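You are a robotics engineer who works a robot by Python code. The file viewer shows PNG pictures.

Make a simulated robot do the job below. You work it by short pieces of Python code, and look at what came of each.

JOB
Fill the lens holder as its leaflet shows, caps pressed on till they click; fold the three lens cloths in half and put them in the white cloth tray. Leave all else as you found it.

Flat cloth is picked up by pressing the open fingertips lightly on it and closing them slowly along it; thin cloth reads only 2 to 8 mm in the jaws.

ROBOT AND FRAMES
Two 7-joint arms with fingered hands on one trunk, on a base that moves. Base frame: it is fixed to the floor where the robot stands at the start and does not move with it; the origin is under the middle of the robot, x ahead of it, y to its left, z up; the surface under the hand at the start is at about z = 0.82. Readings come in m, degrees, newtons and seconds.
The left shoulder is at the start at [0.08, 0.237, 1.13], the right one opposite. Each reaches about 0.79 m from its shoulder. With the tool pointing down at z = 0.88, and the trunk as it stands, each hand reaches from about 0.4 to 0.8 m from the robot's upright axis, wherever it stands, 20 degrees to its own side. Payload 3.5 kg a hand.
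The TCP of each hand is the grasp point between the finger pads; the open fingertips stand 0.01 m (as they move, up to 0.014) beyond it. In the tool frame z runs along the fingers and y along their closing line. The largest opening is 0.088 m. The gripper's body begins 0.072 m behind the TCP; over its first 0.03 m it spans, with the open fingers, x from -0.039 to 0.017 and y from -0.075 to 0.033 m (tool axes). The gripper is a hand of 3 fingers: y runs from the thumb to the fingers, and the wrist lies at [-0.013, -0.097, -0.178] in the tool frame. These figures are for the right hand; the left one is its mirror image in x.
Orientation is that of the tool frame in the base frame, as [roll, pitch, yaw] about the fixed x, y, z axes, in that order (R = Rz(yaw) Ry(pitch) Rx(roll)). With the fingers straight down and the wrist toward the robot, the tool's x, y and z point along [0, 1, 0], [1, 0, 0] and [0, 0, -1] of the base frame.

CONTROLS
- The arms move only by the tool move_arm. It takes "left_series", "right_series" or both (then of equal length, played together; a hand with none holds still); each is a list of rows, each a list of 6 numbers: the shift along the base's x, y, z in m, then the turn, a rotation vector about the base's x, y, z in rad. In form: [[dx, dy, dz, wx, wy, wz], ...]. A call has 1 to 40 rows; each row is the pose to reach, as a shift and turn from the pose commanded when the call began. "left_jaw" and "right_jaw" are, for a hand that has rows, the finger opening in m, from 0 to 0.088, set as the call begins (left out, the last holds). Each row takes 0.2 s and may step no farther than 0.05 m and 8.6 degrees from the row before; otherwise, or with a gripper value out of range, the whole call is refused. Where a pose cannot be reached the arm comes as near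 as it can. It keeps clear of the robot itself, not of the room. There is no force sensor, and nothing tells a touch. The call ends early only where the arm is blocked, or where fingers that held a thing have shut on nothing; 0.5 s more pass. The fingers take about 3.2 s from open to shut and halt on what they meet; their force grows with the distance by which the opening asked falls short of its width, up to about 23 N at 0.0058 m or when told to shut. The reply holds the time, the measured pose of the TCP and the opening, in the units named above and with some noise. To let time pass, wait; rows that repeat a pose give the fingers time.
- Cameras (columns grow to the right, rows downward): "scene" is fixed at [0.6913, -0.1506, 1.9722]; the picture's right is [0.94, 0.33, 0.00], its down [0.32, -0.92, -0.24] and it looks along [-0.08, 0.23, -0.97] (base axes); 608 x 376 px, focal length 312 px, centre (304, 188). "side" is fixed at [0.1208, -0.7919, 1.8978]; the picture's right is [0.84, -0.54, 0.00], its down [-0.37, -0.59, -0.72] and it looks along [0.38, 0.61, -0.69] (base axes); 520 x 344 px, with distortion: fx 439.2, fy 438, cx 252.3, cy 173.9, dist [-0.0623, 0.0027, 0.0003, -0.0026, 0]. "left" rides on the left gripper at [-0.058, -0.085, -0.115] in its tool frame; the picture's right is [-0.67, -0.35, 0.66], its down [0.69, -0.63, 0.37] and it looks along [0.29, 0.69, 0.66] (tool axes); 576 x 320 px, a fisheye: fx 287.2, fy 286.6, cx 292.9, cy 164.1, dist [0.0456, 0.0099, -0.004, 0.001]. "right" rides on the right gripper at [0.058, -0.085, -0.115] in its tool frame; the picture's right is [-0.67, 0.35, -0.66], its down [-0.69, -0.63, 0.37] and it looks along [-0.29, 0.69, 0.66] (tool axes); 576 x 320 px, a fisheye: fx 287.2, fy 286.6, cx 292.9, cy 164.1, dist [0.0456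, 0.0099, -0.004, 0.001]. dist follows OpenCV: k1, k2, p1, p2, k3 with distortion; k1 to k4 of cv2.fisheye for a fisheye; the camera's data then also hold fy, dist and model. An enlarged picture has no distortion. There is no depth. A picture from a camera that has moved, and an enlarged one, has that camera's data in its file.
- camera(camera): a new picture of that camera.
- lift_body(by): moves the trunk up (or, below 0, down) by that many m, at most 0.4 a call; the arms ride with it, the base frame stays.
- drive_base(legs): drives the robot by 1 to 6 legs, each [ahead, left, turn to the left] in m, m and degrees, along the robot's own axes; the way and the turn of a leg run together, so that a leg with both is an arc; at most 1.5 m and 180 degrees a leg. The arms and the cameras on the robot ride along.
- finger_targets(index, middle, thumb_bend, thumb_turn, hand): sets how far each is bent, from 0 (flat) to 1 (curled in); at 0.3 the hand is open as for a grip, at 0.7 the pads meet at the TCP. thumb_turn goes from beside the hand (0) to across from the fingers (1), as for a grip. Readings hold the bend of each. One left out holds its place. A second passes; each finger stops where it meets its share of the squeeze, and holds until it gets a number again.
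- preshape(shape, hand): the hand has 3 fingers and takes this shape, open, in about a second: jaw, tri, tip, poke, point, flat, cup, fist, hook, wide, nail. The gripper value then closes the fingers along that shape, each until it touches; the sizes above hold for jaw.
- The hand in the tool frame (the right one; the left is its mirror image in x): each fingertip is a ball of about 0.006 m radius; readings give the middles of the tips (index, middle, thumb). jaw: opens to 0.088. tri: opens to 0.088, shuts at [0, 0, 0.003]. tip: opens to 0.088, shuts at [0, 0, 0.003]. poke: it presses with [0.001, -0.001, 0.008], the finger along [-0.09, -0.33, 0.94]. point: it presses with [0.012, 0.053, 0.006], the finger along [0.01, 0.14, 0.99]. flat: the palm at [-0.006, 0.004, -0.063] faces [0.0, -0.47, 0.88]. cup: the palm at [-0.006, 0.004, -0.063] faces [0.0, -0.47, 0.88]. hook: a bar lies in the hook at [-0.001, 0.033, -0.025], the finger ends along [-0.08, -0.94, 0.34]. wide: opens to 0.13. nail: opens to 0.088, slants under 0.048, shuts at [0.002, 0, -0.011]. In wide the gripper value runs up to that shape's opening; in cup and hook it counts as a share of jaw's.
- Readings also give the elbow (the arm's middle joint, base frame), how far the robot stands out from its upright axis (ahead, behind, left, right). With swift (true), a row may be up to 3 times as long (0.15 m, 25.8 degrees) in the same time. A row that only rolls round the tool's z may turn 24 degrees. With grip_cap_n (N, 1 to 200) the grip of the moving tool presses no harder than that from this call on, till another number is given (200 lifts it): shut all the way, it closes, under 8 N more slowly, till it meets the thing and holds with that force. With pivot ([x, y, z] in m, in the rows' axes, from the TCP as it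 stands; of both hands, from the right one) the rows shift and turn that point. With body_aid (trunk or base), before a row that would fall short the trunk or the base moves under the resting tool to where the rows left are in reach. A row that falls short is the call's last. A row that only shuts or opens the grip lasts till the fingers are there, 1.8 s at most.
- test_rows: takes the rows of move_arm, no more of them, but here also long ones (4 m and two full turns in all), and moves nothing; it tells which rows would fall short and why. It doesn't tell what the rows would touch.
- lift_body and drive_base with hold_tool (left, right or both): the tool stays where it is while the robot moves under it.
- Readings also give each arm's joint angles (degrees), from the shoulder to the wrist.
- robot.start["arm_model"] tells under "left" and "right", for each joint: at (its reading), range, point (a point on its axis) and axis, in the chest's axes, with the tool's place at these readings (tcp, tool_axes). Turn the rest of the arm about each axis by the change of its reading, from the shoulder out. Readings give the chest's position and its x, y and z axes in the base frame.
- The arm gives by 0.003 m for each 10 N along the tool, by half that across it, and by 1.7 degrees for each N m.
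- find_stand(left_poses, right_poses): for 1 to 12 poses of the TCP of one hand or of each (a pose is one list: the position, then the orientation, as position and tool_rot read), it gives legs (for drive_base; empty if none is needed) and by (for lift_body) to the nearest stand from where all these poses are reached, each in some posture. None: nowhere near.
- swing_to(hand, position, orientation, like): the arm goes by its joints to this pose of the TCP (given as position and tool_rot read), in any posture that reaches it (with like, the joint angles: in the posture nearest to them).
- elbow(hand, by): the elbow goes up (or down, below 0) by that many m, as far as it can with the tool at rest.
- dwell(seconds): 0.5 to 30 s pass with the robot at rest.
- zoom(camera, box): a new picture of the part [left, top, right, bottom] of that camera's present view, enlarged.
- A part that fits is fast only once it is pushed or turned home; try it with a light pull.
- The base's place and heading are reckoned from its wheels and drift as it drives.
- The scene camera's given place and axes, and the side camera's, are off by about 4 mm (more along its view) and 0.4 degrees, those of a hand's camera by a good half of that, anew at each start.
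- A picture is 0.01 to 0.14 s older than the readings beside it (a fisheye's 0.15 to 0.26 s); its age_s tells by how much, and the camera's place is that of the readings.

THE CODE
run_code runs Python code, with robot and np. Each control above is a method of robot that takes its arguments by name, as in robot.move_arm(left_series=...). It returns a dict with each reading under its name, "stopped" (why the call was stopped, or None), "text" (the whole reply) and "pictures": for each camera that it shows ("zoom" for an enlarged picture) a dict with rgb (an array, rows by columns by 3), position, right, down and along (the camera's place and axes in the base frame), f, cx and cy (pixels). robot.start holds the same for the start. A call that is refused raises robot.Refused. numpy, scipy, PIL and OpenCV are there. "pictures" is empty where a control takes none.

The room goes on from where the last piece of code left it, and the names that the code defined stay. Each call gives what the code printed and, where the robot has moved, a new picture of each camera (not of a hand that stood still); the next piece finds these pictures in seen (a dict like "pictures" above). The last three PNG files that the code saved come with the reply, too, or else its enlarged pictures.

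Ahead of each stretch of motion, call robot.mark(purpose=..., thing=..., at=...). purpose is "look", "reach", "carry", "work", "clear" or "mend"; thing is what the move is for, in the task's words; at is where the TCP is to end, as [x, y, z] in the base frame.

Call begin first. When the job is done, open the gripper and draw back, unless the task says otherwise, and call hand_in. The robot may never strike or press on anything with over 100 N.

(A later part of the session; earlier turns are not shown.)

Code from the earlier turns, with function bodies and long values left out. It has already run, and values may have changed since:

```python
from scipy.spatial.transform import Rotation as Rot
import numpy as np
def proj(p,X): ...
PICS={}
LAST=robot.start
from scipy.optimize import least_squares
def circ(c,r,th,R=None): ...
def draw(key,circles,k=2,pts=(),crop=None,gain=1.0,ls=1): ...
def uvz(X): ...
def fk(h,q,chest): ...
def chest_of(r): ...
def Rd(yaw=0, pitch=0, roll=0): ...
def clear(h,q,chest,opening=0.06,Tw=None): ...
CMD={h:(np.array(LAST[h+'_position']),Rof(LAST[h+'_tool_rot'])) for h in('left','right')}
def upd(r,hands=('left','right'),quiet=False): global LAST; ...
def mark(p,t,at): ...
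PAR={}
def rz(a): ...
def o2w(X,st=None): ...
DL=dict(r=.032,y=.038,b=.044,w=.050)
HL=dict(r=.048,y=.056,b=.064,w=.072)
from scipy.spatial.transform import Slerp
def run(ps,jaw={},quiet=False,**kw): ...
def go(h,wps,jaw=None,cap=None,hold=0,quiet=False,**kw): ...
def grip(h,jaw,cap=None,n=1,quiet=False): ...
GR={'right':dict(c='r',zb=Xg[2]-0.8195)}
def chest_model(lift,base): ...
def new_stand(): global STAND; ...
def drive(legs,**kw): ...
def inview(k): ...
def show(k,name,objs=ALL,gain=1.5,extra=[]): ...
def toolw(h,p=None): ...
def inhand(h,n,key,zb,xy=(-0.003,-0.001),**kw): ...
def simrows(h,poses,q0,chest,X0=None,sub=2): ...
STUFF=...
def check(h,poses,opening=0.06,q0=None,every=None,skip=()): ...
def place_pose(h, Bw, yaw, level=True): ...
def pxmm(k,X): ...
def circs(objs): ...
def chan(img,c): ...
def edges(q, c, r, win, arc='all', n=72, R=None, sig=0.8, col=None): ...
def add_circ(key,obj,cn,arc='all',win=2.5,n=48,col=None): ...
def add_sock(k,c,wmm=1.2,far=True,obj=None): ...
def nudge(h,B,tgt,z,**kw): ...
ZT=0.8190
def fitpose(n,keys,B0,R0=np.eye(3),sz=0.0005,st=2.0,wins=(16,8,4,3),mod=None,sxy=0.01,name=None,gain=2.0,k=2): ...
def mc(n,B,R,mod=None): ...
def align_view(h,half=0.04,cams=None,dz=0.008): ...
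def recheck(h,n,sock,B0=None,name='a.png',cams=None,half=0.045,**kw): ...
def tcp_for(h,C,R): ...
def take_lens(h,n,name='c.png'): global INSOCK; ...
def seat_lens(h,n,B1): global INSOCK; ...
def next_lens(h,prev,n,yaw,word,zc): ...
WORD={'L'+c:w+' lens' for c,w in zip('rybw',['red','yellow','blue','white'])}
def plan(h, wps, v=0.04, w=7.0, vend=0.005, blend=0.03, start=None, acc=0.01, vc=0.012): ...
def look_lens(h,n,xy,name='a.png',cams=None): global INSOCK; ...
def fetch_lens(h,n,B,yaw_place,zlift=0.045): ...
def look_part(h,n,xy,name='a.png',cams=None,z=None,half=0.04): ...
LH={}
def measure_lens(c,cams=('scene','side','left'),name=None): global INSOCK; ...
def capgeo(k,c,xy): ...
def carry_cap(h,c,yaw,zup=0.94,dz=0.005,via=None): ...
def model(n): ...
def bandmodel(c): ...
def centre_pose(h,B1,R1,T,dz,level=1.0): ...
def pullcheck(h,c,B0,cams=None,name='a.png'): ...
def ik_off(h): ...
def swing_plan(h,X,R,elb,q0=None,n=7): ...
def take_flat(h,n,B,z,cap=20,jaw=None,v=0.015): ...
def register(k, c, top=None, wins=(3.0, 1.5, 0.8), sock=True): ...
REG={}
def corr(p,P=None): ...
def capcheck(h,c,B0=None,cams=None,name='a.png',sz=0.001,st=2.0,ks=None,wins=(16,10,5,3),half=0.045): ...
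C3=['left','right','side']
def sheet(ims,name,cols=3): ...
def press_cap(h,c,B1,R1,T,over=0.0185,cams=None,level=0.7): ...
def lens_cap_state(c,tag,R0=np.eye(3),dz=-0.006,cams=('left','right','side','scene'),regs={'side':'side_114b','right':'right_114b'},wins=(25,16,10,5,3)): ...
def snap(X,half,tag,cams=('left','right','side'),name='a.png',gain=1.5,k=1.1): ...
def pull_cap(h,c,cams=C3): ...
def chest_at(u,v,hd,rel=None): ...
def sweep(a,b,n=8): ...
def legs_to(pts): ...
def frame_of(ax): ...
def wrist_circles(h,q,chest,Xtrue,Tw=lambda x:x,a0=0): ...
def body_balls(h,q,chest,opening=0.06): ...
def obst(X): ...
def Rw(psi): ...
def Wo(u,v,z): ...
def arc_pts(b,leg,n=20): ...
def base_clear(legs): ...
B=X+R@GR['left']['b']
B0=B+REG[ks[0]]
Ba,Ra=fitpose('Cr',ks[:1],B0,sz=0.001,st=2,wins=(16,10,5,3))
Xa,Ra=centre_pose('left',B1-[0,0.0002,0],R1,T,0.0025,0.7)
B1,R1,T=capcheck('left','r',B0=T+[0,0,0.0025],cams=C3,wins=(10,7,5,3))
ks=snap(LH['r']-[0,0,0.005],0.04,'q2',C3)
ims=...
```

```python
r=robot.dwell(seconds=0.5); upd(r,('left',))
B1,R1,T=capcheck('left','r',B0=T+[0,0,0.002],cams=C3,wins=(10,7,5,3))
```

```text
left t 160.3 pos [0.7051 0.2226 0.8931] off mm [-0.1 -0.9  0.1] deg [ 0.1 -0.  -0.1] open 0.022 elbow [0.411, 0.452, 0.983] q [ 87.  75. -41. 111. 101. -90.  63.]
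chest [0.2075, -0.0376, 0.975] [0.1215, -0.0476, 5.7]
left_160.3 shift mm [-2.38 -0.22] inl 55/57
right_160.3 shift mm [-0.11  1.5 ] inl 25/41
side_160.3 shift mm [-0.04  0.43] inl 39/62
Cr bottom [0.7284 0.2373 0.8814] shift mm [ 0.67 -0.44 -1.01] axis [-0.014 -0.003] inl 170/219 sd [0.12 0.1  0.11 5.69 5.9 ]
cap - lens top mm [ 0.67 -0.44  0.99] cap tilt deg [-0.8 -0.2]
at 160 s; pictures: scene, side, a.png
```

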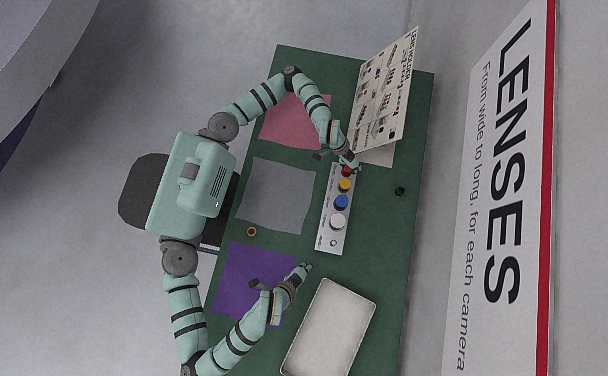

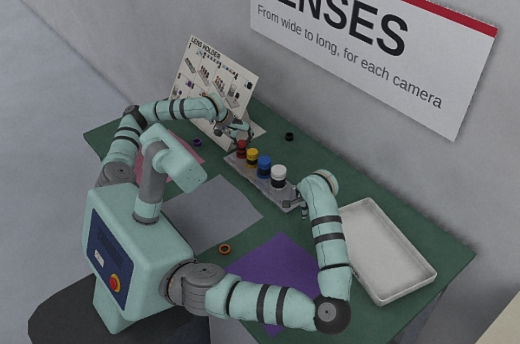

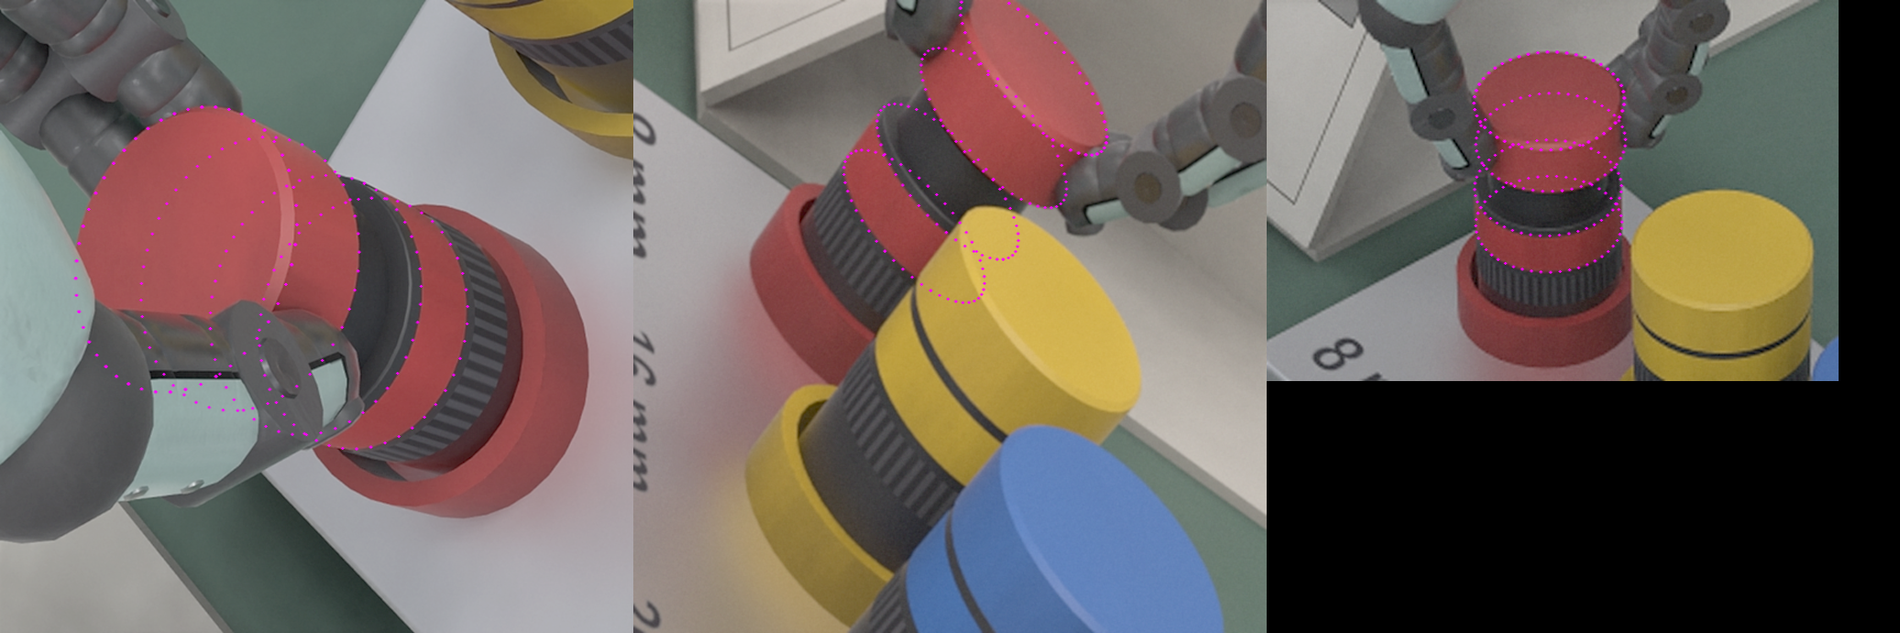

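```python
B2,R2,T=press_cap('left','r',B1,R1,T,cams=C3,level=0.6)
```

```text
left t 162.5 pos [0.7043 0.2229 0.8803] off mm [-0.3 -1.1  6.7] deg [ 0.1 -0.3 -0.1] open 0.0224 elbow [0.409, 0.453, 0.977] q [ 85.  75. -41. 111.  99. -89.  62.]
chest [0.2056, -0.0386, 0.9754] [0.1215, -0.0476, 5.7]
[[-0.0042, 0.0167, 0.0033], [0.0087, 0.0175, 0.0031], [0.0003, -0.0199, 0.0019]]
left_162.5 shift mm [-2.34 -0.5 ] inl 35/39
right_162.5 shift mm [-0.04  1.43] inl 23/41
side_162.5 shift mm [0.22 0.4 ] inl 37/57
Cr bottom [0.7276 0.2375 0.8704] shift mm [-0.15 -0.24 -0.24] axis [-0.007 -0.005] inl 174/211 sd [0.12 0.1  0.11 5.29 5.43]
cap - lens top mm [-0.15 -0.24 -9.94] cap tilt deg [-0.4 -0.3]
at 163 s; pictures: scene, left, side, a.png
```

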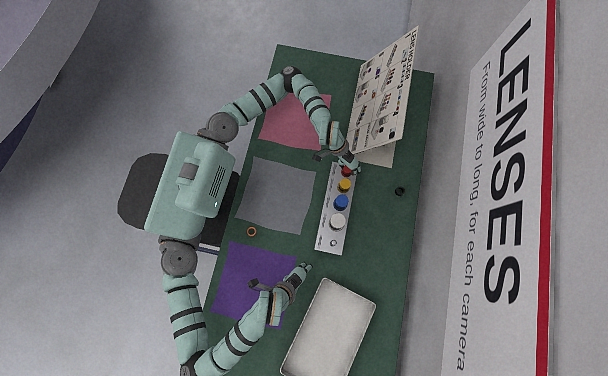

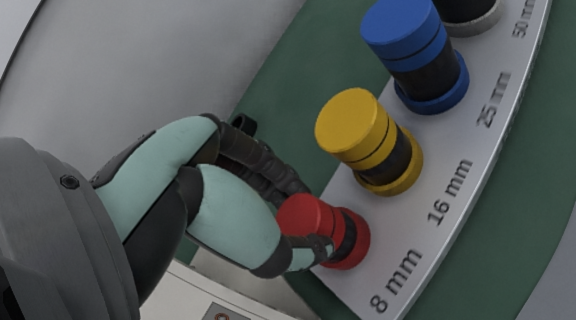

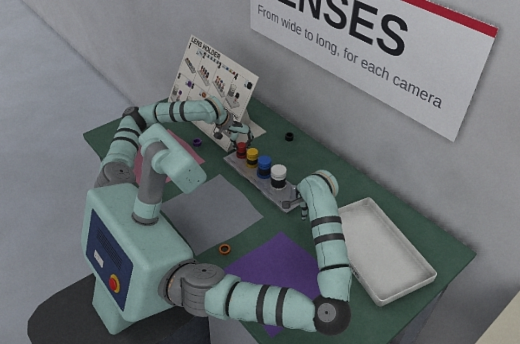

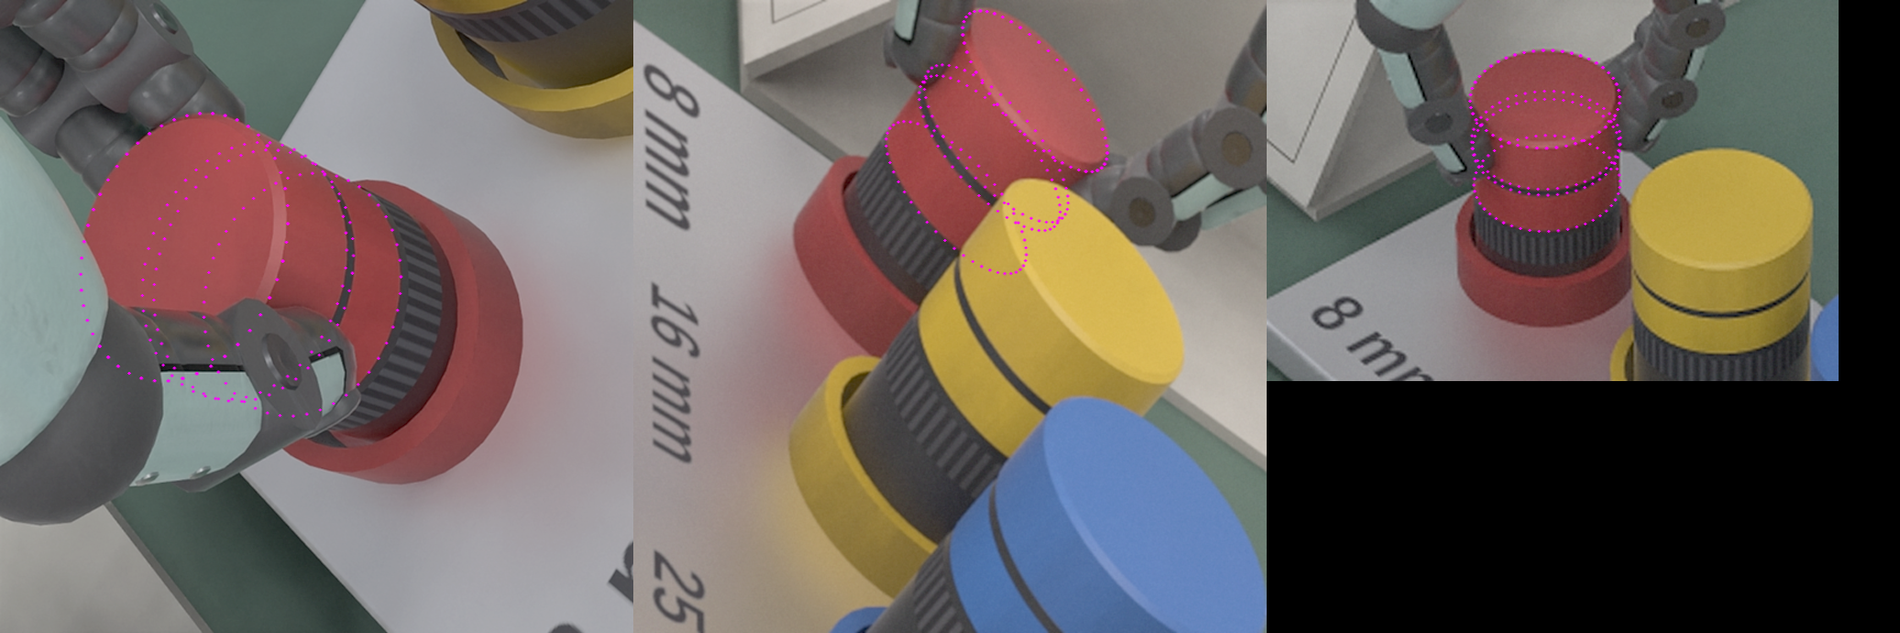

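```python
zr=pull_cap('left','r')
```

```text
left t 163.4 pos [0.704  0.2238 0.8837] off mm [-0.6 -0.2 -0.3] deg [ 0.1  0.  -0.1] open 0.0224 elbow [0.409, 0.453, 0.979] q [ 85.  76. -41. 111. 100. -89.  63.]
chest [0.2075, -0.0376, 0.9748] [0.1215, -0.0476, 5.7]
side_p163.4 shift mm [0.92 0.03] inl 32/58
at 163 s; pictures: scene, left, side, a.png
```

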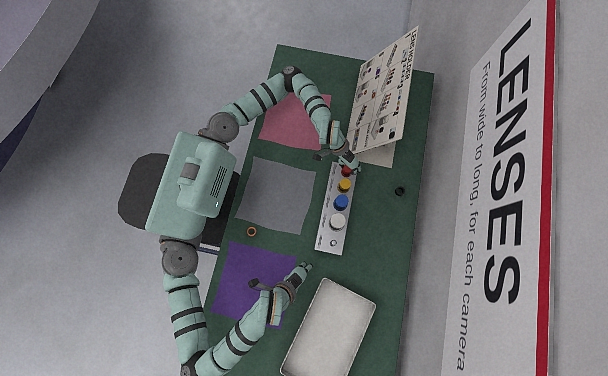

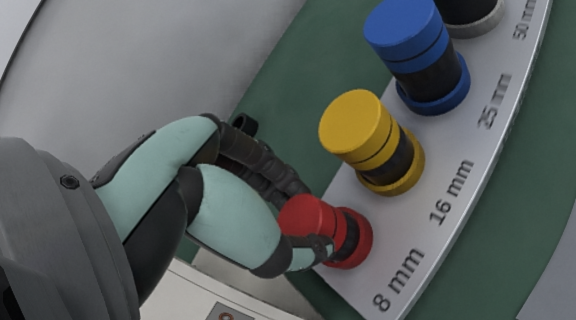

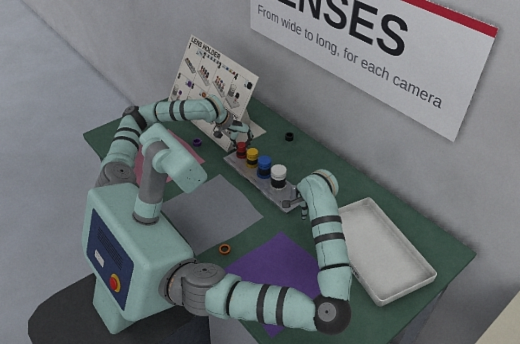

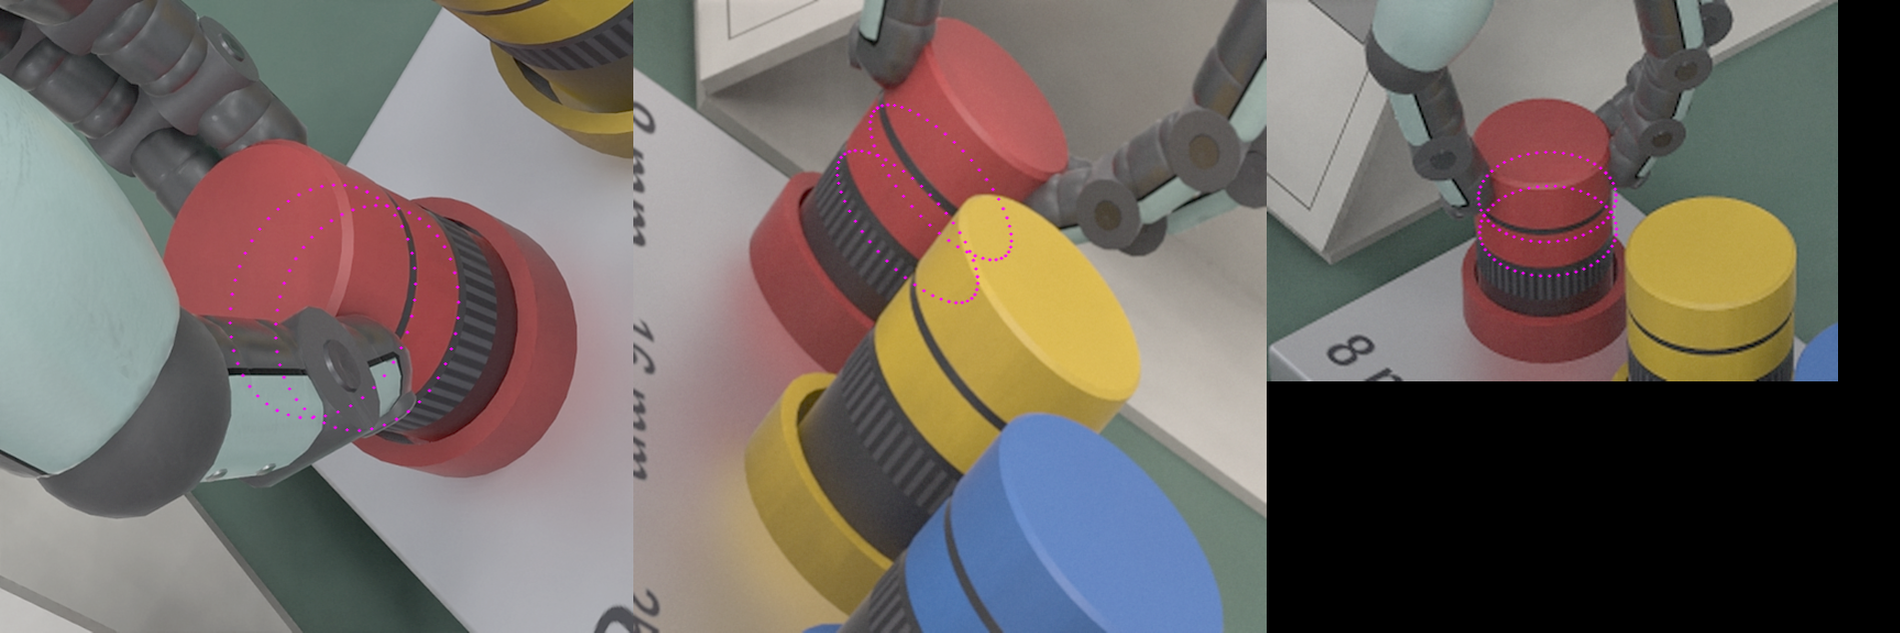

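```python
Xp=CMD['left'][0].copy()
go('left',[(Xp-[0,0,0.0033],None)],v=0.006)
mark('clear','red cap',Xp+[0,0,0.04])
grip('left',0.046)
STUFF['Lr']=(*STUFF['Lr'][:3],0.884)
print(LAST['left_fingertips'])
for c in 'kpo': print(c,PAR['o_R'+c],PAR['c_Ro'+c],PAR['c_Ri'+c])
```

```text
left t 163.8 pos [0.7042 0.2235 0.8818] off mm [-0.4 -0.5  1.1] deg [ 0.1  0.  -0.1] open 0.0224 elbow [0.409, 0.453, 0.979] q [ 85.  76. -41. 111. 100. -89.  63.]
chest [0.2076, -0.0376, 0.975] [0.1215, -0.0476, 5.7]
left t 165.2 pos [0.7042 0.2235 0.8811] off mm [-0.4 -0.5  0.4] deg [ 0.1  0.  -0.1] open 0.0448 elbow [0.409, 0.453, 0.978] q [ 85.  75. -41. 111. 100. -89.  62.]
chest [0.2075, -0.0376, 0.975] [0.1215, -0.0476, 5.7]
[[-0.004, 0.0275, 0.0025], [0.009, 0.0282, 0.0043], [0.0002, -0.0304, 0.0015]]
k [0.9398 0.2363] [0.8377 0.0165] [0.8381 0.0114]
p [0.6263 0.3974] [0.8331 0.0165] [0.8331 0.0116]
o [ 0.4697 -0.0883] [0.829  0.0166] [0.829  0.0116]
at 165 s; pictures: scene, left, side
```

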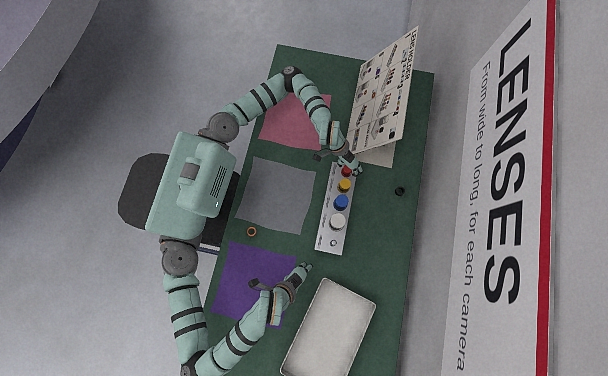

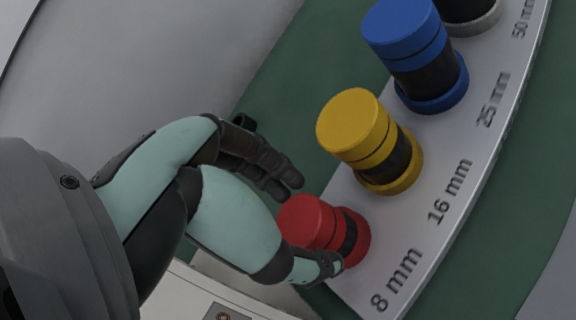

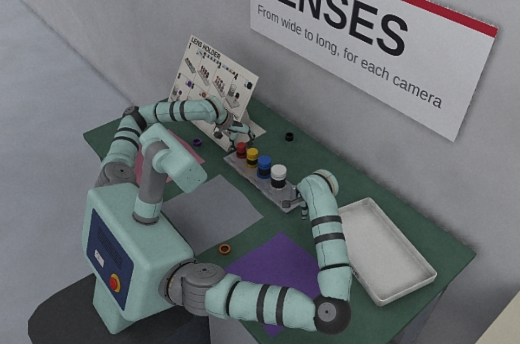

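```python
def check_at(h,poses,ch,q0,X0=None,opening=0.05,skip=(),dw=np.zeros(3)):
    qs=simrows(h,poses,q0,ch,X0); best={}
    for i,q in enumerate(qs):
        b=clear(h,q,ch,opening,o2w)
        for c,r,n in body_balls(h,q,ch,opening):
            c=o2w(c)
            for k,(x,y,rr,zt) in STUFF.items():
                if k in skip: continue
                d=np.hypot(max(0,np.hypot(c[0]-x,c[1]-y)-rr),max(0,c[2]-zt))-r
                if k not in b or d<b[k][0]: b[k]=(round(float(d),3),n)
        for k in b:
            if k not in best or b[k][0]<best[k][0]: best[k]=(*b[k],i)
    x,R,P,A=fk(h,qs[-1],ch)
    return qs,best,np.linalg.norm(P[5]-P[1])
b0=LAST['robot x, y, heading']; ch0=chest_of(LAST); print(ch0[0],chest_model(-0.13,b0)[0])
Bk=np.array([*PAR['o_Rk'],ZT]); X0=CMD['left'][0]
for du,dv,lift in[(0,0,-0.13),(0.02,0,-0.13),(0,0,-0.19),(0.02,-0.04,-0.13)]:
  for psi in(10,20,30):
    d=rz(np.radians(b0[2]))@[du,dv,0]
    ch=chest_model(lift,[b0[0]+d[0],b0[1]+d[1],b0[2]]); Rk=Rw(psi); Xk=tcp_for('left',[*Bk[:2],0.8305],Rk)
    pp=plan('left',[(X0+[0,0,0.05],None),(Wo(0.85,0.085,0.93),Rk),(Xk+[0,0,0.045],Rk),(Xk,Rk)])
    qs,best,L=check_at('left',pp,ch,LAST['left_joint angles'])
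    print(du,dv,lift,psi,'L %.3f'%L,np.round(qs[-1]),{k:v for k,v in best.items() if v[0]<0.05 and k!='Lr'})
```

```text
[ 0.2075 -0.0376  0.975 ] [ 0.2137 -0.0345  0.9763]
0 0 -0.13 10 L 0.572 [106.  36. -57.  40.  78. -81.  61.] {'wall': (0.034, 'finger', 17), 'leaflet': (0.028, 'fore', 20), 'Ly': (0.026, 'finger', 0)}
0 0 -0.13 20 L 0.576 [108.  34. -61.  36.  77. -84.  73.] {'wall': (0.036, 'finger', 19), 'leaflet': (0.043, 'fore', 22), 'Ly': (0.026, 'finger', 0)}
0 0 -0.13 30 L 0.583 [111.  29. -66.  28.  78. -87.  82.] {'wall': (0.039, 'finger', 20), 'leaflet': (0.046, 'palm', 0), 'Ly': (0.026, 'finger', 0)}
0.02 0 -0.13 10 L 0.552 [103.  41. -57.  53.  78. -85.  69.] {'wall': (0.034, 'finger', 17), 'leaflet': (0.018, 'fore', 20), 'Ly': (0.026, 'finger', 0)}
0.02 0 -0.13 20 L 0.556 [105.  40. -61.  50.  78. -90.  81.] {'wall': (0.036, 'finger', 19), 'leaflet': (0.032, 'fore', 22), 'Ly': (0.026, 'finger', 0)}
0.02 0 -0.13 30 L 0.564 [108.  37. -65.  45.  80. -94.  92.] {'wall': (0.039, 'finger', 20), 'leaflet': (0.044, 'fore', 23), 'Ly': (0.026, 'finger', 0)}
0 0 -0.19 10 L 0.552 [116.  45. -56.  52.  85. -95.  70.] {'wall': (0.034, 'finger', 17), 'table': (0.032, 'upper', 0), 'leaflet': (0.015, 'fore', 20), 'Ly': (0.025, 'finger', 0)}
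0 0 -0.19 20 L 0.556 [119.  43. -61.  50.  85. -99.  82.] {'wall': (0.036, 'finger', 19), 'table': (0.032, 'upper', 0), 'leaflet': (0.026, 'fore', 22), 'Ly': (0.025, 'finger', 0)}
0 0 -0.19 30 L 0.564 [ 122.   40.  -66.   46.   87. -102.   92.] {'wall': (0.039, 'finger', 20), 'table': (0.032, 'upper', 0), 'leaflet': (0.039, 'fore', 23), 'Ly': (0.025, 'finger', 0)}
0.02 -0.04 -0.13 10 L 0.550 [101.  45. -54.  54.  79. -84.  65.] {'wall': (0.034, 'finger', 17), 'leaflet': (0.023, 'fore', 20), 'Ly': (0.026, 'finger', 0)}
0.02 -0.04 -0.13 20 L 0.553 [103.  44. -58.  52.  78. -89.  77.] {'wall': (0.036, 'finger', 19), 'leaflet': (0.036, 'fore', 22), 'Ly': (0.025, 'finger', 0)}
0.02 -0.04 -0.13 30 L 0.559 [105.  41. -62.  48.  79. -93.  89.] {'wall': (0.039, 'finger', 20), 'leaflet': (0.046, 'palm', 0), 'Ly': (0.026, 'finger', 0)}
at 165 s; pictures: none, as the robot has not moved
```

```python
Rk=Rw(20); Xk=tcp_for('left',[*Bk[:2],0.8305],Rk)
Rm=Slerp([0,1],Rot.from_matrix([CMD['left'][1],Rk]))(0.7).as_matrix()
pk=plan('left',[(X0+[0,0,0.055],None),(Wo(0.85,0.10,0.93),Rm),(Xk+[0,0,0.032],Rk)],blend=0.02)
pall=pk+plan('left',[(Xk,Rk)],start=pk[-1],v=0.015)
qs=check('left',pall,0.047,skip=('Lr',))
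print(np.round(qs[::2])); print([np.round(uvz(o2w(p[0])),3) for p in pall])
```

```text
left 23 rows; end q [108.  32. -60.  33.  76. -83.  70.] elbow [0.5427 0.2476 0.9834] {'wall': (0.04, 'finger', 18), 'table': (0.054, 'palm', 22), 'leaflet': (0.048, 'fore', 22), 'post': (0.188, 'cam', 12), 'Ly': (0.024, 'finger', 0), 'Lb': (0.073, 'thumb', 8), 'Lw': (0.12, 'cam', 12)}
   every row is in reach
[[  87.   76.  -41.  110.  102.  -91.   63.]
 [  92.   75.  -41.  108.  107.  -95.   63.]
 [  95.   73.  -43.  105.  106.  -98.   67.]
 [  99.   68.  -47.  100.  102. -101.   75.]
 [ 104.   60.  -53.   90.   98. -105.   85.]
 [ 107.   53.  -56.   78.   93. -106.   88.]
 [ 107.   47.  -57.   66.   87. -101.   84.]
 [ 108.   42.  -58.   53.   83.  -96.   79.]
 [ 110.   36.  -58.   41.   80.  -91.   74.]
 [ 112.   31.  -59.   30.   78.  -86.   69.]
 [ 110.   32.  -59.   32.   77.  -84.   70.]
 [ 108.   32.  -60.   33.   76.  -83.   70.]]
[array([0.75 , 0.142, 0.895]), array([0.75 , 0.142, 0.914]), array([0.752, 0.141, 0.926]), array([0.757, 0.139, 0.932]), array([0.762, 0.136, 0.934]), array([0.773, 0.132, 0.934]), array([0.788, 0.126, 0.934]), array([0.807, 0.118, 0.932]), array([0.826, 0.11 , 0.931]), array([0.843, 0.104, 0.929]), array([0.862, 0.102, 0.923]), array([0.882, 0.105, 0.911]), array([0.9  , 0.108, 0.9  ]), array([0.915, 0.11 , 0.891]), array([0.929, 0.112, 0.883]), array([0.94 , 0.114, 0.876]), array([0.95 , 0.115, 0.87 ]), array([0.957, 0.116, 0.866]), array([0.962, 0.117, 0.862]), array([0.962, 0.117, 0.852]), array([0.962, 0.117, 0.843]), array([0.962, 0.117, 0.836]), array([0.962, 0.117, 0.83 ])]
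at 165 s; pictures: scene, side
```

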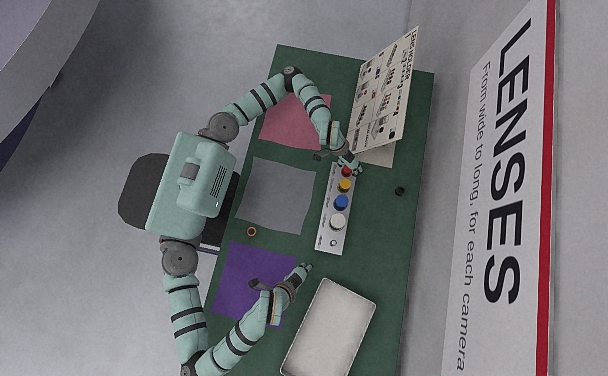

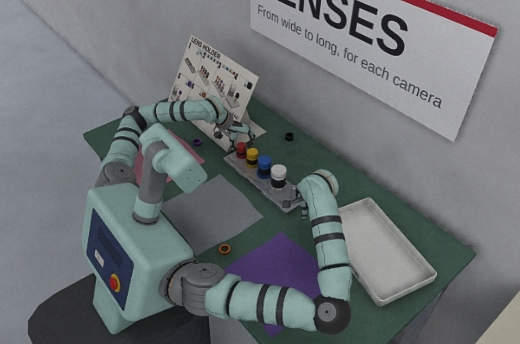

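```python
print(WORD)
mark('reach','black ring',Xk)
run({'left':pk+[pk[-1]]},{'left':0.049})
Bk=look_part('left','Rk',PAR['o_Rk'])
```

```text
{'Lr': 'red lens', 'Ly': 'yellow lens', 'Lb': 'blue lens', 'Lw': 'white lens', 'Cr': 'red cap', 'Cy': 'yellow cap', 'Cb': 'blue cap', 'Cw': 'white cap', 'Rk': 'black ring', 'Rp': 'purple ring', 'Ro': 'orange ring'}
left t 169.8 pos [0.921  0.2209 0.8628] off mm [ 2.5 -1.2  0.3] deg [ 0.2  0.1 -0.2] open 0.0479 elbow [0.542, 0.236, 1.002] q [112.  30. -58.  28.  77. -85.  67.]
chest [0.2083, -0.0382, 0.9749] [0.1215, -0.0476, 5.7]
Rk bottom [0.9393 0.2347 0.8189] shift mm [-0.48 -1.58 -0.13] axis [-0.    -0.001] inl 121/126 sd [0.1  0.16 0.24 1.7  1.71]
in tool [ 0.0029 -0.0029  0.0439]
at 170 s; pictures: scene, left, side, a.png
```

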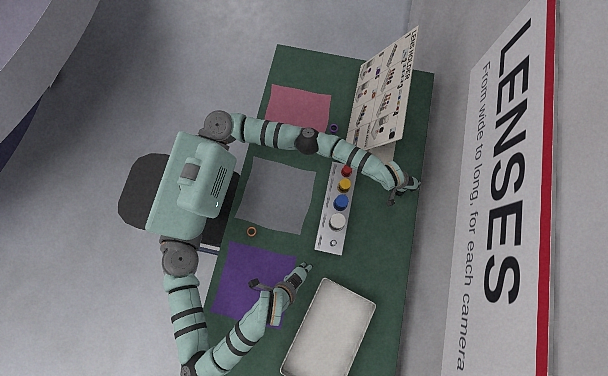

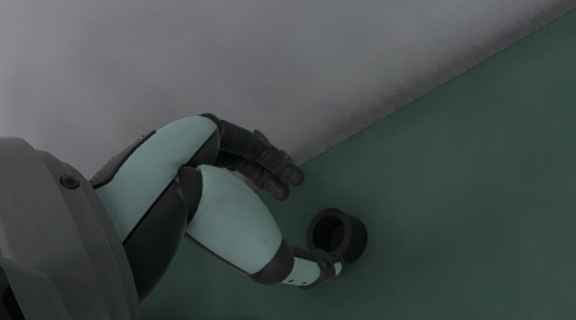

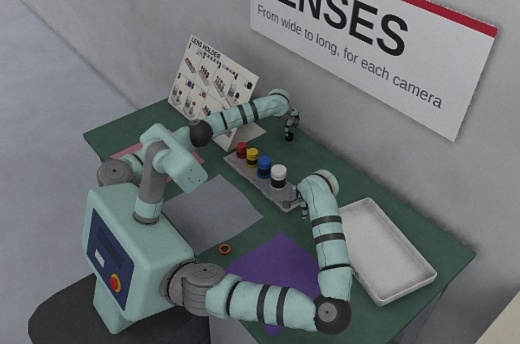

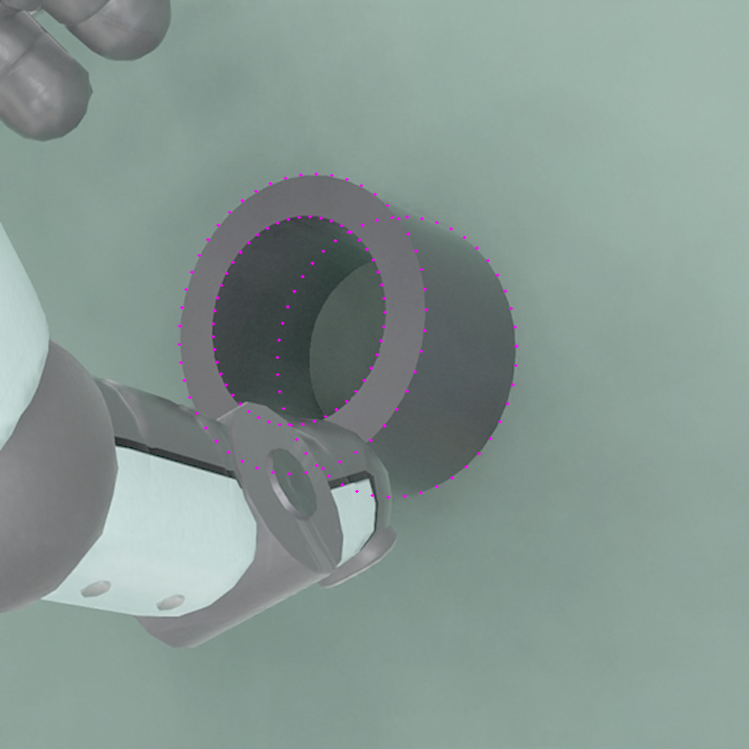

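```python
take_flat('left','Rk',Bk,0.832,cap=12,jaw=0.049)
```

```text
left t 171.8 pos [0.915  0.2207 0.8318] off mm [-0.5 -1.1  0.1] deg [ 0.2  0.1 -0.2] open 0.0479 elbow [0.54, 0.258, 0.981] q [107.  33. -58.  37.  76. -85.  72.]
chest [0.2082, -0.0381, 0.9749] [0.1215, -0.0476, 5.7]
left t 173.5 pos [0.915  0.2208 0.8317] off mm [-0.5 -1.   0. ] deg [ 0.2  0.1 -0.3] open 0.0252 elbow [0.54, 0.258, 0.981] q [107.  33. -58.  37.  76. -85.  72.]
chest [0.2083, -0.0382, 0.9749] [0.1215, -0.0476, 5.7]
[[-0.0047, 0.0178, 0.0032], [0.0091, 0.0172, 0.0026], [0.0006, -0.0218, 0.002]]
Rk bottom [0.9371 0.2343 0.8192] shift mm [ 0.56 -0.16  0.03] axis [ 0.012 -0.016] inl 110/121 sd [0.22 0.25 0.29 6.31 7.89]
in tool [ 1.1016  0.4259 12.4682] [-0.0167  0.0038 -0.9999]
at 174 s; pictures: scene, left, side, a.png
```

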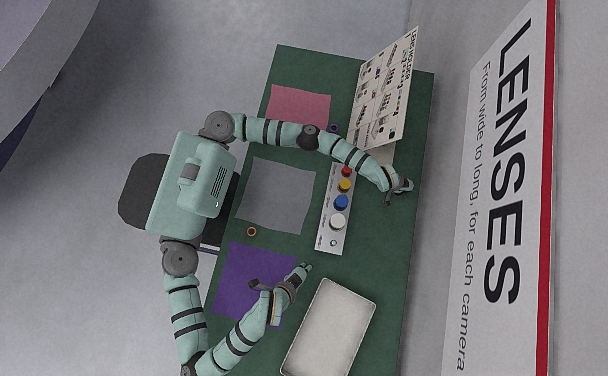

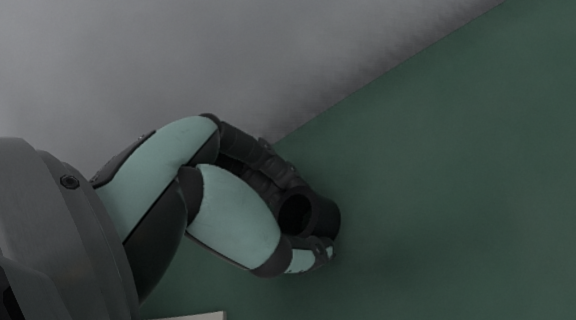

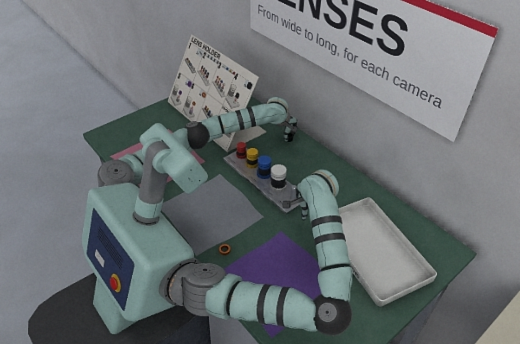

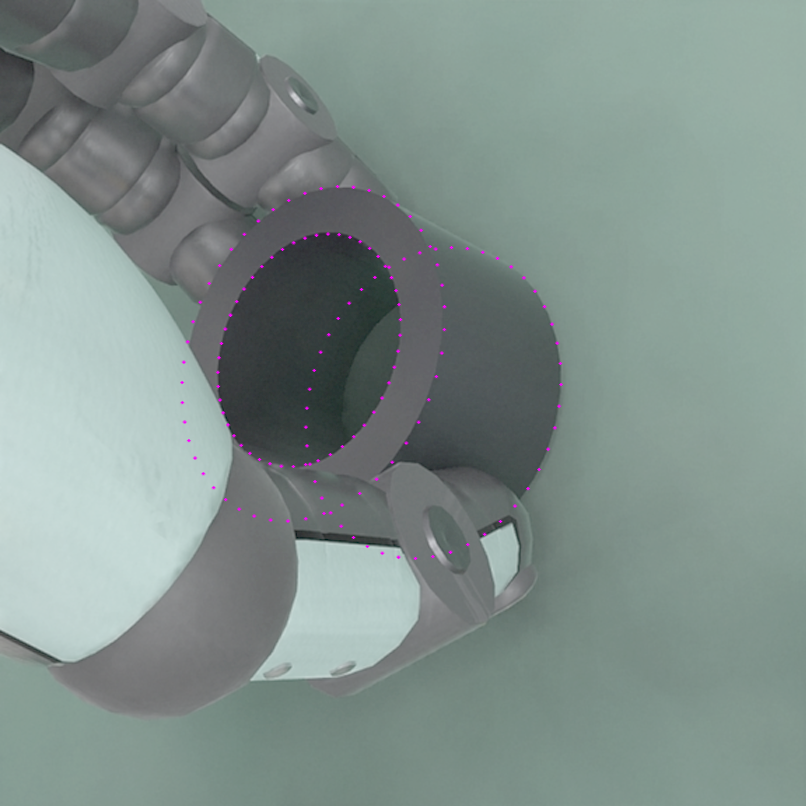

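```python
PT=PAR['p_PT'].copy(); print(PT)
PMOD=[(0.0,.0105,(-80,80),None),(0.053,.007,(100,260),None),(0.053,.007,(-60,60),None)]
ks=snap(PT-[0,0,0.025],0.04,'post',['right','side'])
ks2=ks+['s3l']
Pb,_=fitpose('P',ks2,[PT[0],PT[1],0.8324],st=0.05,sz=0.0003,mod=PMOD,wins=(10,6,4,3))
sheet([draw(k,mc('P',Pb,np.eye(3),PMOD),gain=1.6,k=1.1) for k in ks2],'a.png',3)
def armgap(qa,qb,ch,oa=0.05,ob=0.05):
    A=body_balls('left',qa,ch,oa); B=body_balls('right',qb,ch,ob)
    return min((round(float(np.linalg.norm(a[0]-b[0])-a[1]-b[1]),3),a[2],b[2]) for a in A for b in B)
X0=CMD['left'][0].copy()
for yaw in(-15,-30):
    Xh,Rh=place_pose('left',[Pb[0],Pb[1],0.890],yaw,level=False)
    pp=plan('left',[(X0+[-0.005,0,0.035],None),(Wo(0.86,-0.06,0.93),Rd((yaw+15)/2)),([Xh[0],Xh[1],0.93],Rh),(Xh,Rh)],vend=0.004,blend=0.02)
    pall=pp+plan('left',[(Xh-[0,0,0.057],None)],start=pp[-1],v=0.02)
    qs=check('left',pall,0.04,skip=('post',))
    print(min(armgap(q,LAST['right_joint angles'],chest_of(LAST)) for q in qs)); print(np.round(qs[::3]))
```

```text
[ 0.7606 -0.0331  0.8849]
P bottom [ 0.7617 -0.0334  0.8321] shift mm [ 1.06 -0.27 -0.32] axis [0. 0.] inl 159/218 sd [0.13 0.12 0.13 0.85 0.85]
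left 26 rows; end q [ 104.   32.  -58.   92.   86. -102.   89.] elbow [0.5417 0.2546 0.9609] {'wall': (0.046, 'finger', 0), 'table': (0.07, 'palm', 0), 'leaflet': (0.049, 'fore', 0), 'Lr': (0.079, 'fore', 0), 'Ly': (0.077, 'fore', 0), 'Lb': (0.084, 'thumb', 7), 'Lw': (0.016, 'palm', 25)}
   every row is in reach
(0.048, 'cam', 'finger')
[[ 108.   34.  -58.   37.   77.  -87.   73.]
 [ 109.   36.  -57.   46.   80.  -94.   76.]
 [ 110.   36.  -56.   58.   85. -100.   79.]
 [ 114.   32.  -55.   64.   90. -103.   80.]
 [ 113.   33.  -55.   78.   94. -107.   85.]
 [ 113.   33.  -55.   86.   97. -108.   88.]
 [ 111.   33.  -56.   89.   94. -106.   89.]
 [ 107.   32.  -57.   91.   90. -104.   89.]
 [ 104.   32.  -58.   92.   87. -102.   89.]]
left 26 rows; end q [100.  33. -54.  92.  87. -94.  68.] elbow [0.5382 0.266  0.9465] {'wall': (0.046, 'finger', 0), 'table': (0.07, 'palm', 0), 'leaflet': (0.049, 'fore', 0), 'Lr': (0.079, 'fore', 0), 'Ly': (0.077, 'fore', 0), 'Lb': (0.074, 'flange', 25), 'Lw': (0.011, 'palm', 25)}
   every row is in reach
(0.077, 'cam', 'finger')
[[ 108.   34.  -58.   37.   77.  -87.   73.]
 [ 109.   36.  -57.   46.   80.  -93.   75.]
 [ 110.   37.  -55.   59.   85.  -98.   74.]
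 [ 112.   33.  -53.   65.   91.  -99.   70.]
 [ 111.   34.  -52.   78.   95. -101.   70.]
 [ 110.   34.  -51.   86.   98. -101.   69.]
 [ 108.   34.  -52.   88.   96.  -99.   69.]
 [ 104.   34.  -53.   90.   92.  -97.   69.]
 [ 101.   33.  -54.   91.   88.  -95.   68.]]
at 174 s; pictures: scene, side, a.png
```

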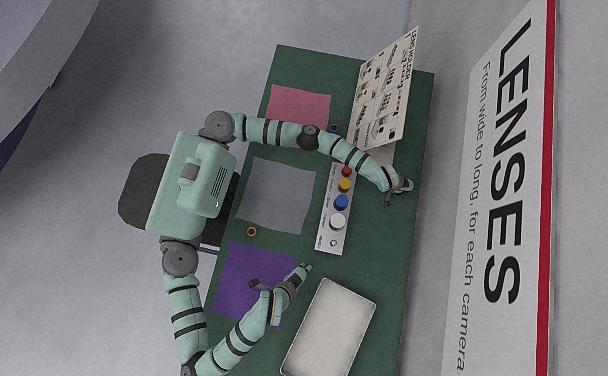

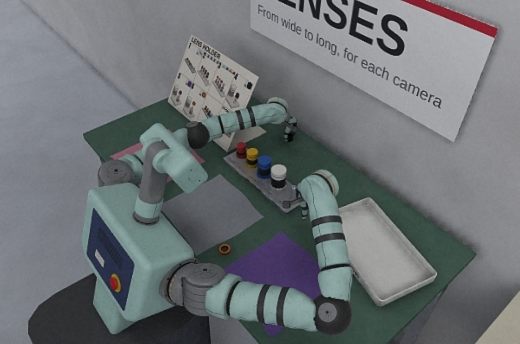

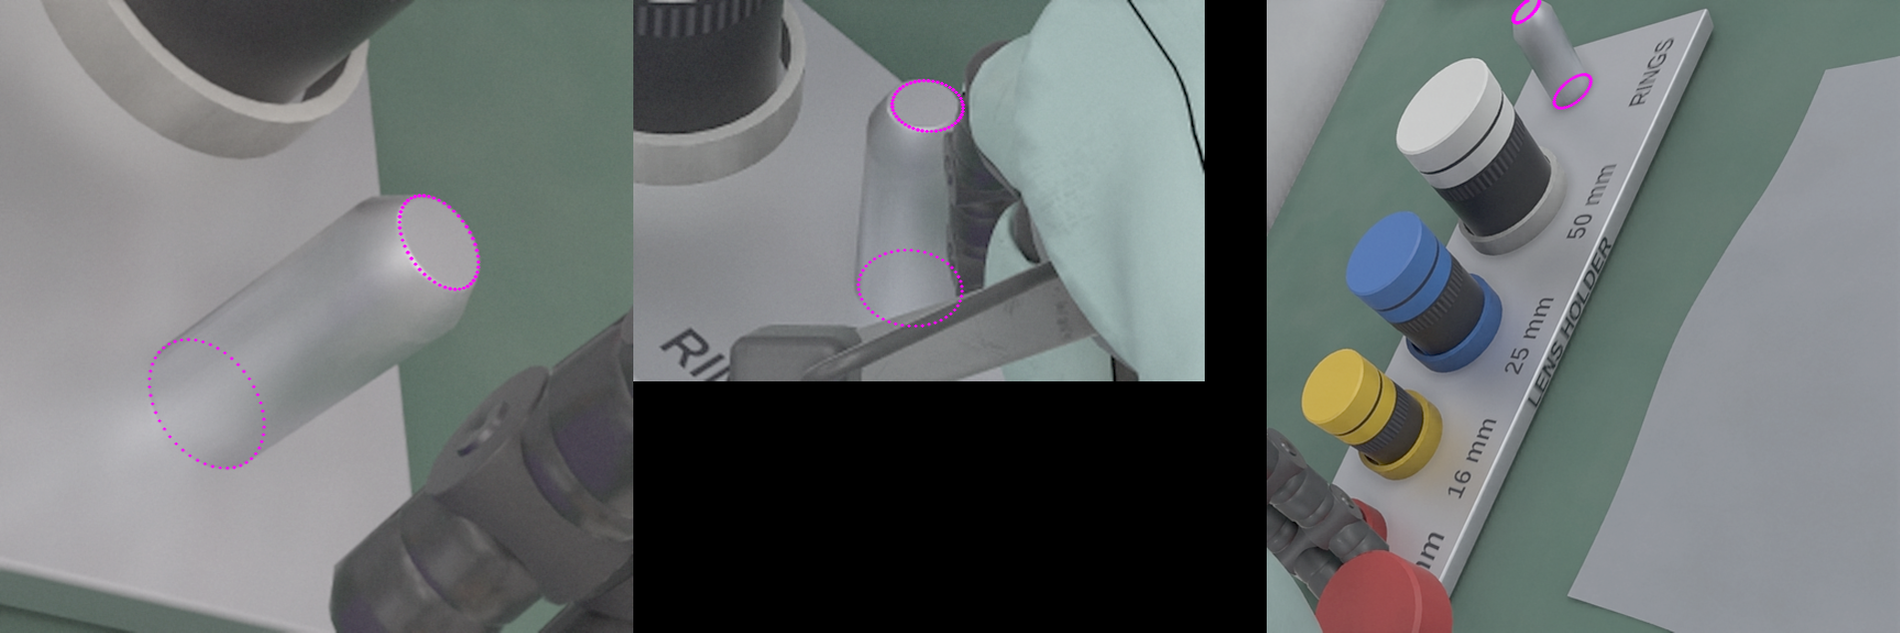

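```python
Xh,Rh=place_pose('left',[Pb[0],Pb[1],0.890],-13,level=False)
pp=plan('left',[(X0+[-0.005,0,0.035],None),(Wo(0.86,-0.06,0.93),Rd(1)),([Xh[0],Xh[1],0.93],Rh),(Xh,Rh)],vend=0.004,blend=0.02)
mark('carry','black ring',Xh-[0,0,0.057])
run({'left':pp+[pp[-1]]*2}); print(LAST['left_fingertips'])
HR=dict(k=.02,p=.015,o=.01)
def reg_model(k,B,mod,wins=(3.0,1.5,0.8)):
    q0=corr(PICS[k]); d=B+[0,0,0.03]-q0['position']; d/=np.linalg.norm(d)
    e1=np.cross(d,[0,0,1.]); e1/=np.linalg.norm(e1); e2=np.cross(d,e1); x=np.zeros(2); s=pxmm(k,B)
    Q=lambda x:dict(q0,position=q0['position']+x[0]*e1+x[1]*e2)
    for w in wins:
        E=[(z,r)+edges(Q(x),B+[0,0,z],r,max(2.5,w*s),arc,col=col) for z,r,arc,col in mod]
        f=lambda x:np.concatenate([((proj(Q(x),circ(B+[0,0,z],r,th))-uv)*nn).sum(1)/s/0.15 for z,r,th,uv,nn in E if len(th)]+[x/0.002])
        o=least_squares(f,x,x_scale=.001,loss='cauchy',f_scale=max(1,w)); x=o.x
    print(k,'shift mm',np.round(x*1000,2),'inl %d/%d'%((abs(o.fun)<1.5).sum(),len(o.fun))); REG[k]=x[0]*e1+x[1]*e2+REG.get(k,0); PICS[k]['reg']=REG[k]
ks=snap(Pb+[0,0,0.04],0.05,'r%s'%LAST['time'],C3)
X,R=toolw('left'); B=X+R@GR['left']['b']; print((B-Pb)*1000)
sheet([draw(k,mc('P',Pb,np.eye(3),PMOD)+mc('Rk',B,np.eye(3)),gain=1.8,k=1.1) for k in ks],'a.png',3)
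```

```text
left t 178.8 pos [ 0.7338 -0.0444  0.9023] off mm [-0.1 -1.  -0.2] deg [ 0.   0.2 -0.2] open 0.0252 elbow [0.541, 0.247, 0.998] q [ 111.   32.  -57.   89.   94. -107.   92.]
chest [0.2081, -0.0387, 0.9747] [0.1215, -0.0476, 5.7]
[[-0.0047, 0.0178, 0.0032], [0.0091, 0.0172, 0.0026], [0.0006, -0.0218, 0.002]]
[-0.1374 -1.009  57.7455]
at 179 s; pictures: scene, left, side, a.png
```

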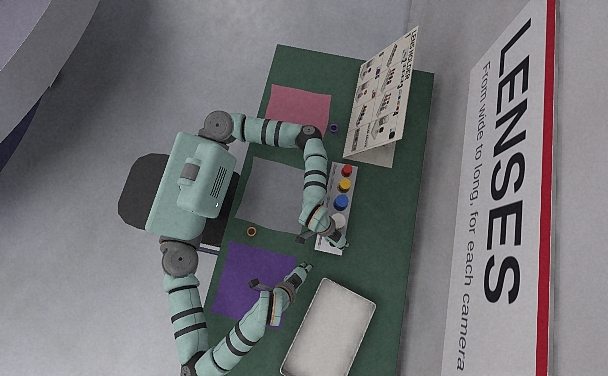

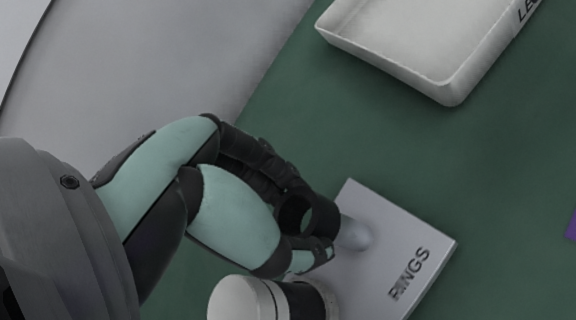

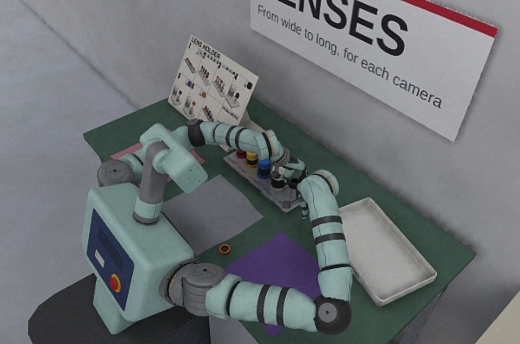

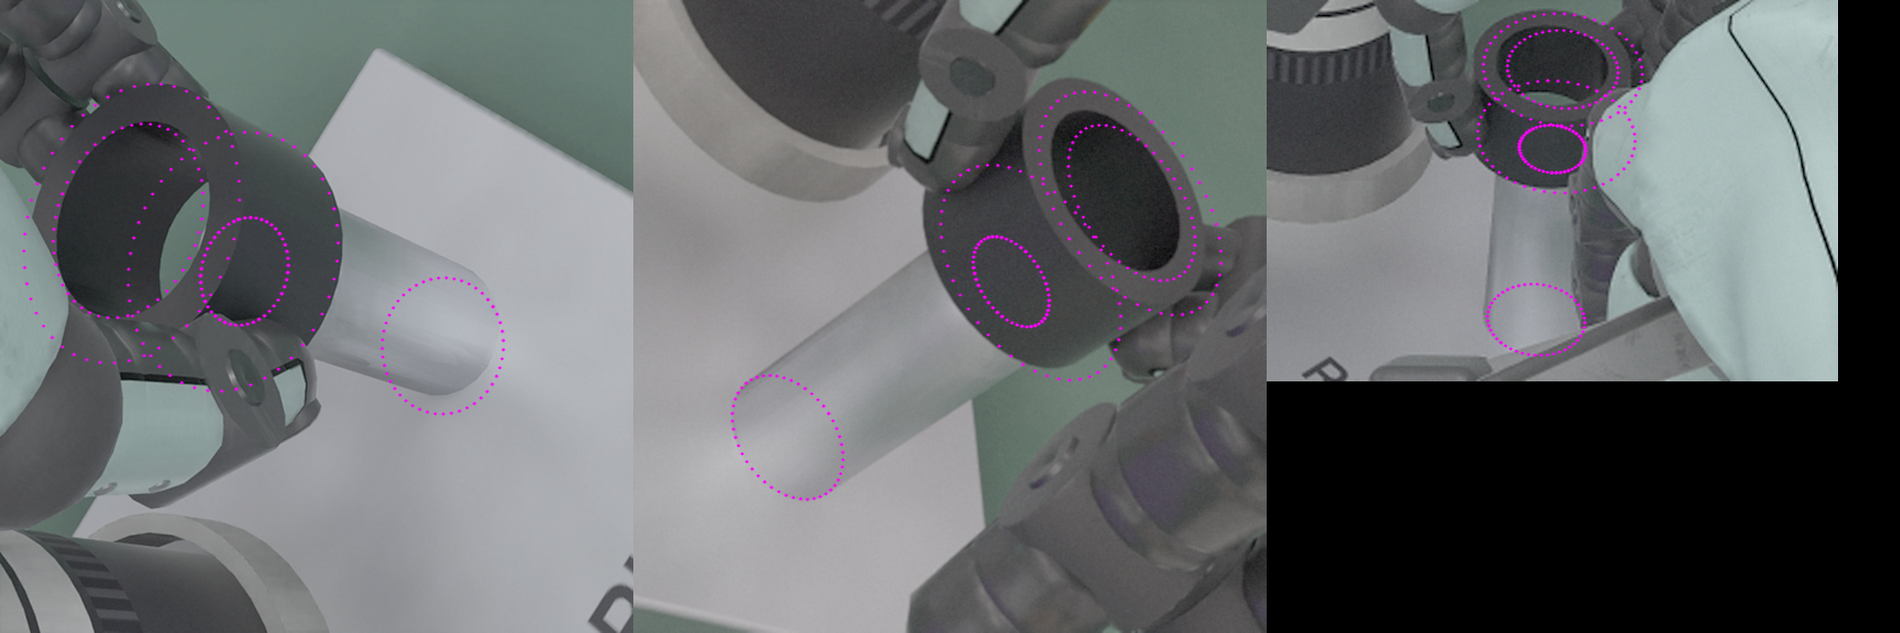

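```python
PB=[(0.0,.0105,(-85,85),None)]
reg_model(ks[0],Pb,PB,wins=(4,2,1)); reg_model(ks[1],Pb,PB,wins=(1.5,0.8))
B1,R1=fitpose('Rk',ks,B+REG[ks[0]],sz=0.001,st=2,wins=(12,7,5,3)); print((B1-Pb)*1000,np.degrees(R1[:2,2]))
sheet([draw(k,mc('P',Pb,np.eye(3),PMOD)+mc('Rk',B1,R1),gain=1.8,k=1.1) for k in ks],'a.png',3)
```

```text
left_r178.8 shift mm [-2.36  1.41] inl 36/36
right_r178.8 shift mm [-0.03 -0.16] inl 32/33
Rk bottom [ 0.7587 -0.033   0.8896] shift mm [-0.88 -0.3   0.6 ] axis [ 0.001 -0.024] inl 200/263 sd [0.15 0.12 0.11 5.42 5.99]
[-3.0227  0.3899 57.5595] [ 0.0307 -1.3568]
at 179 s; pictures: a.png
```

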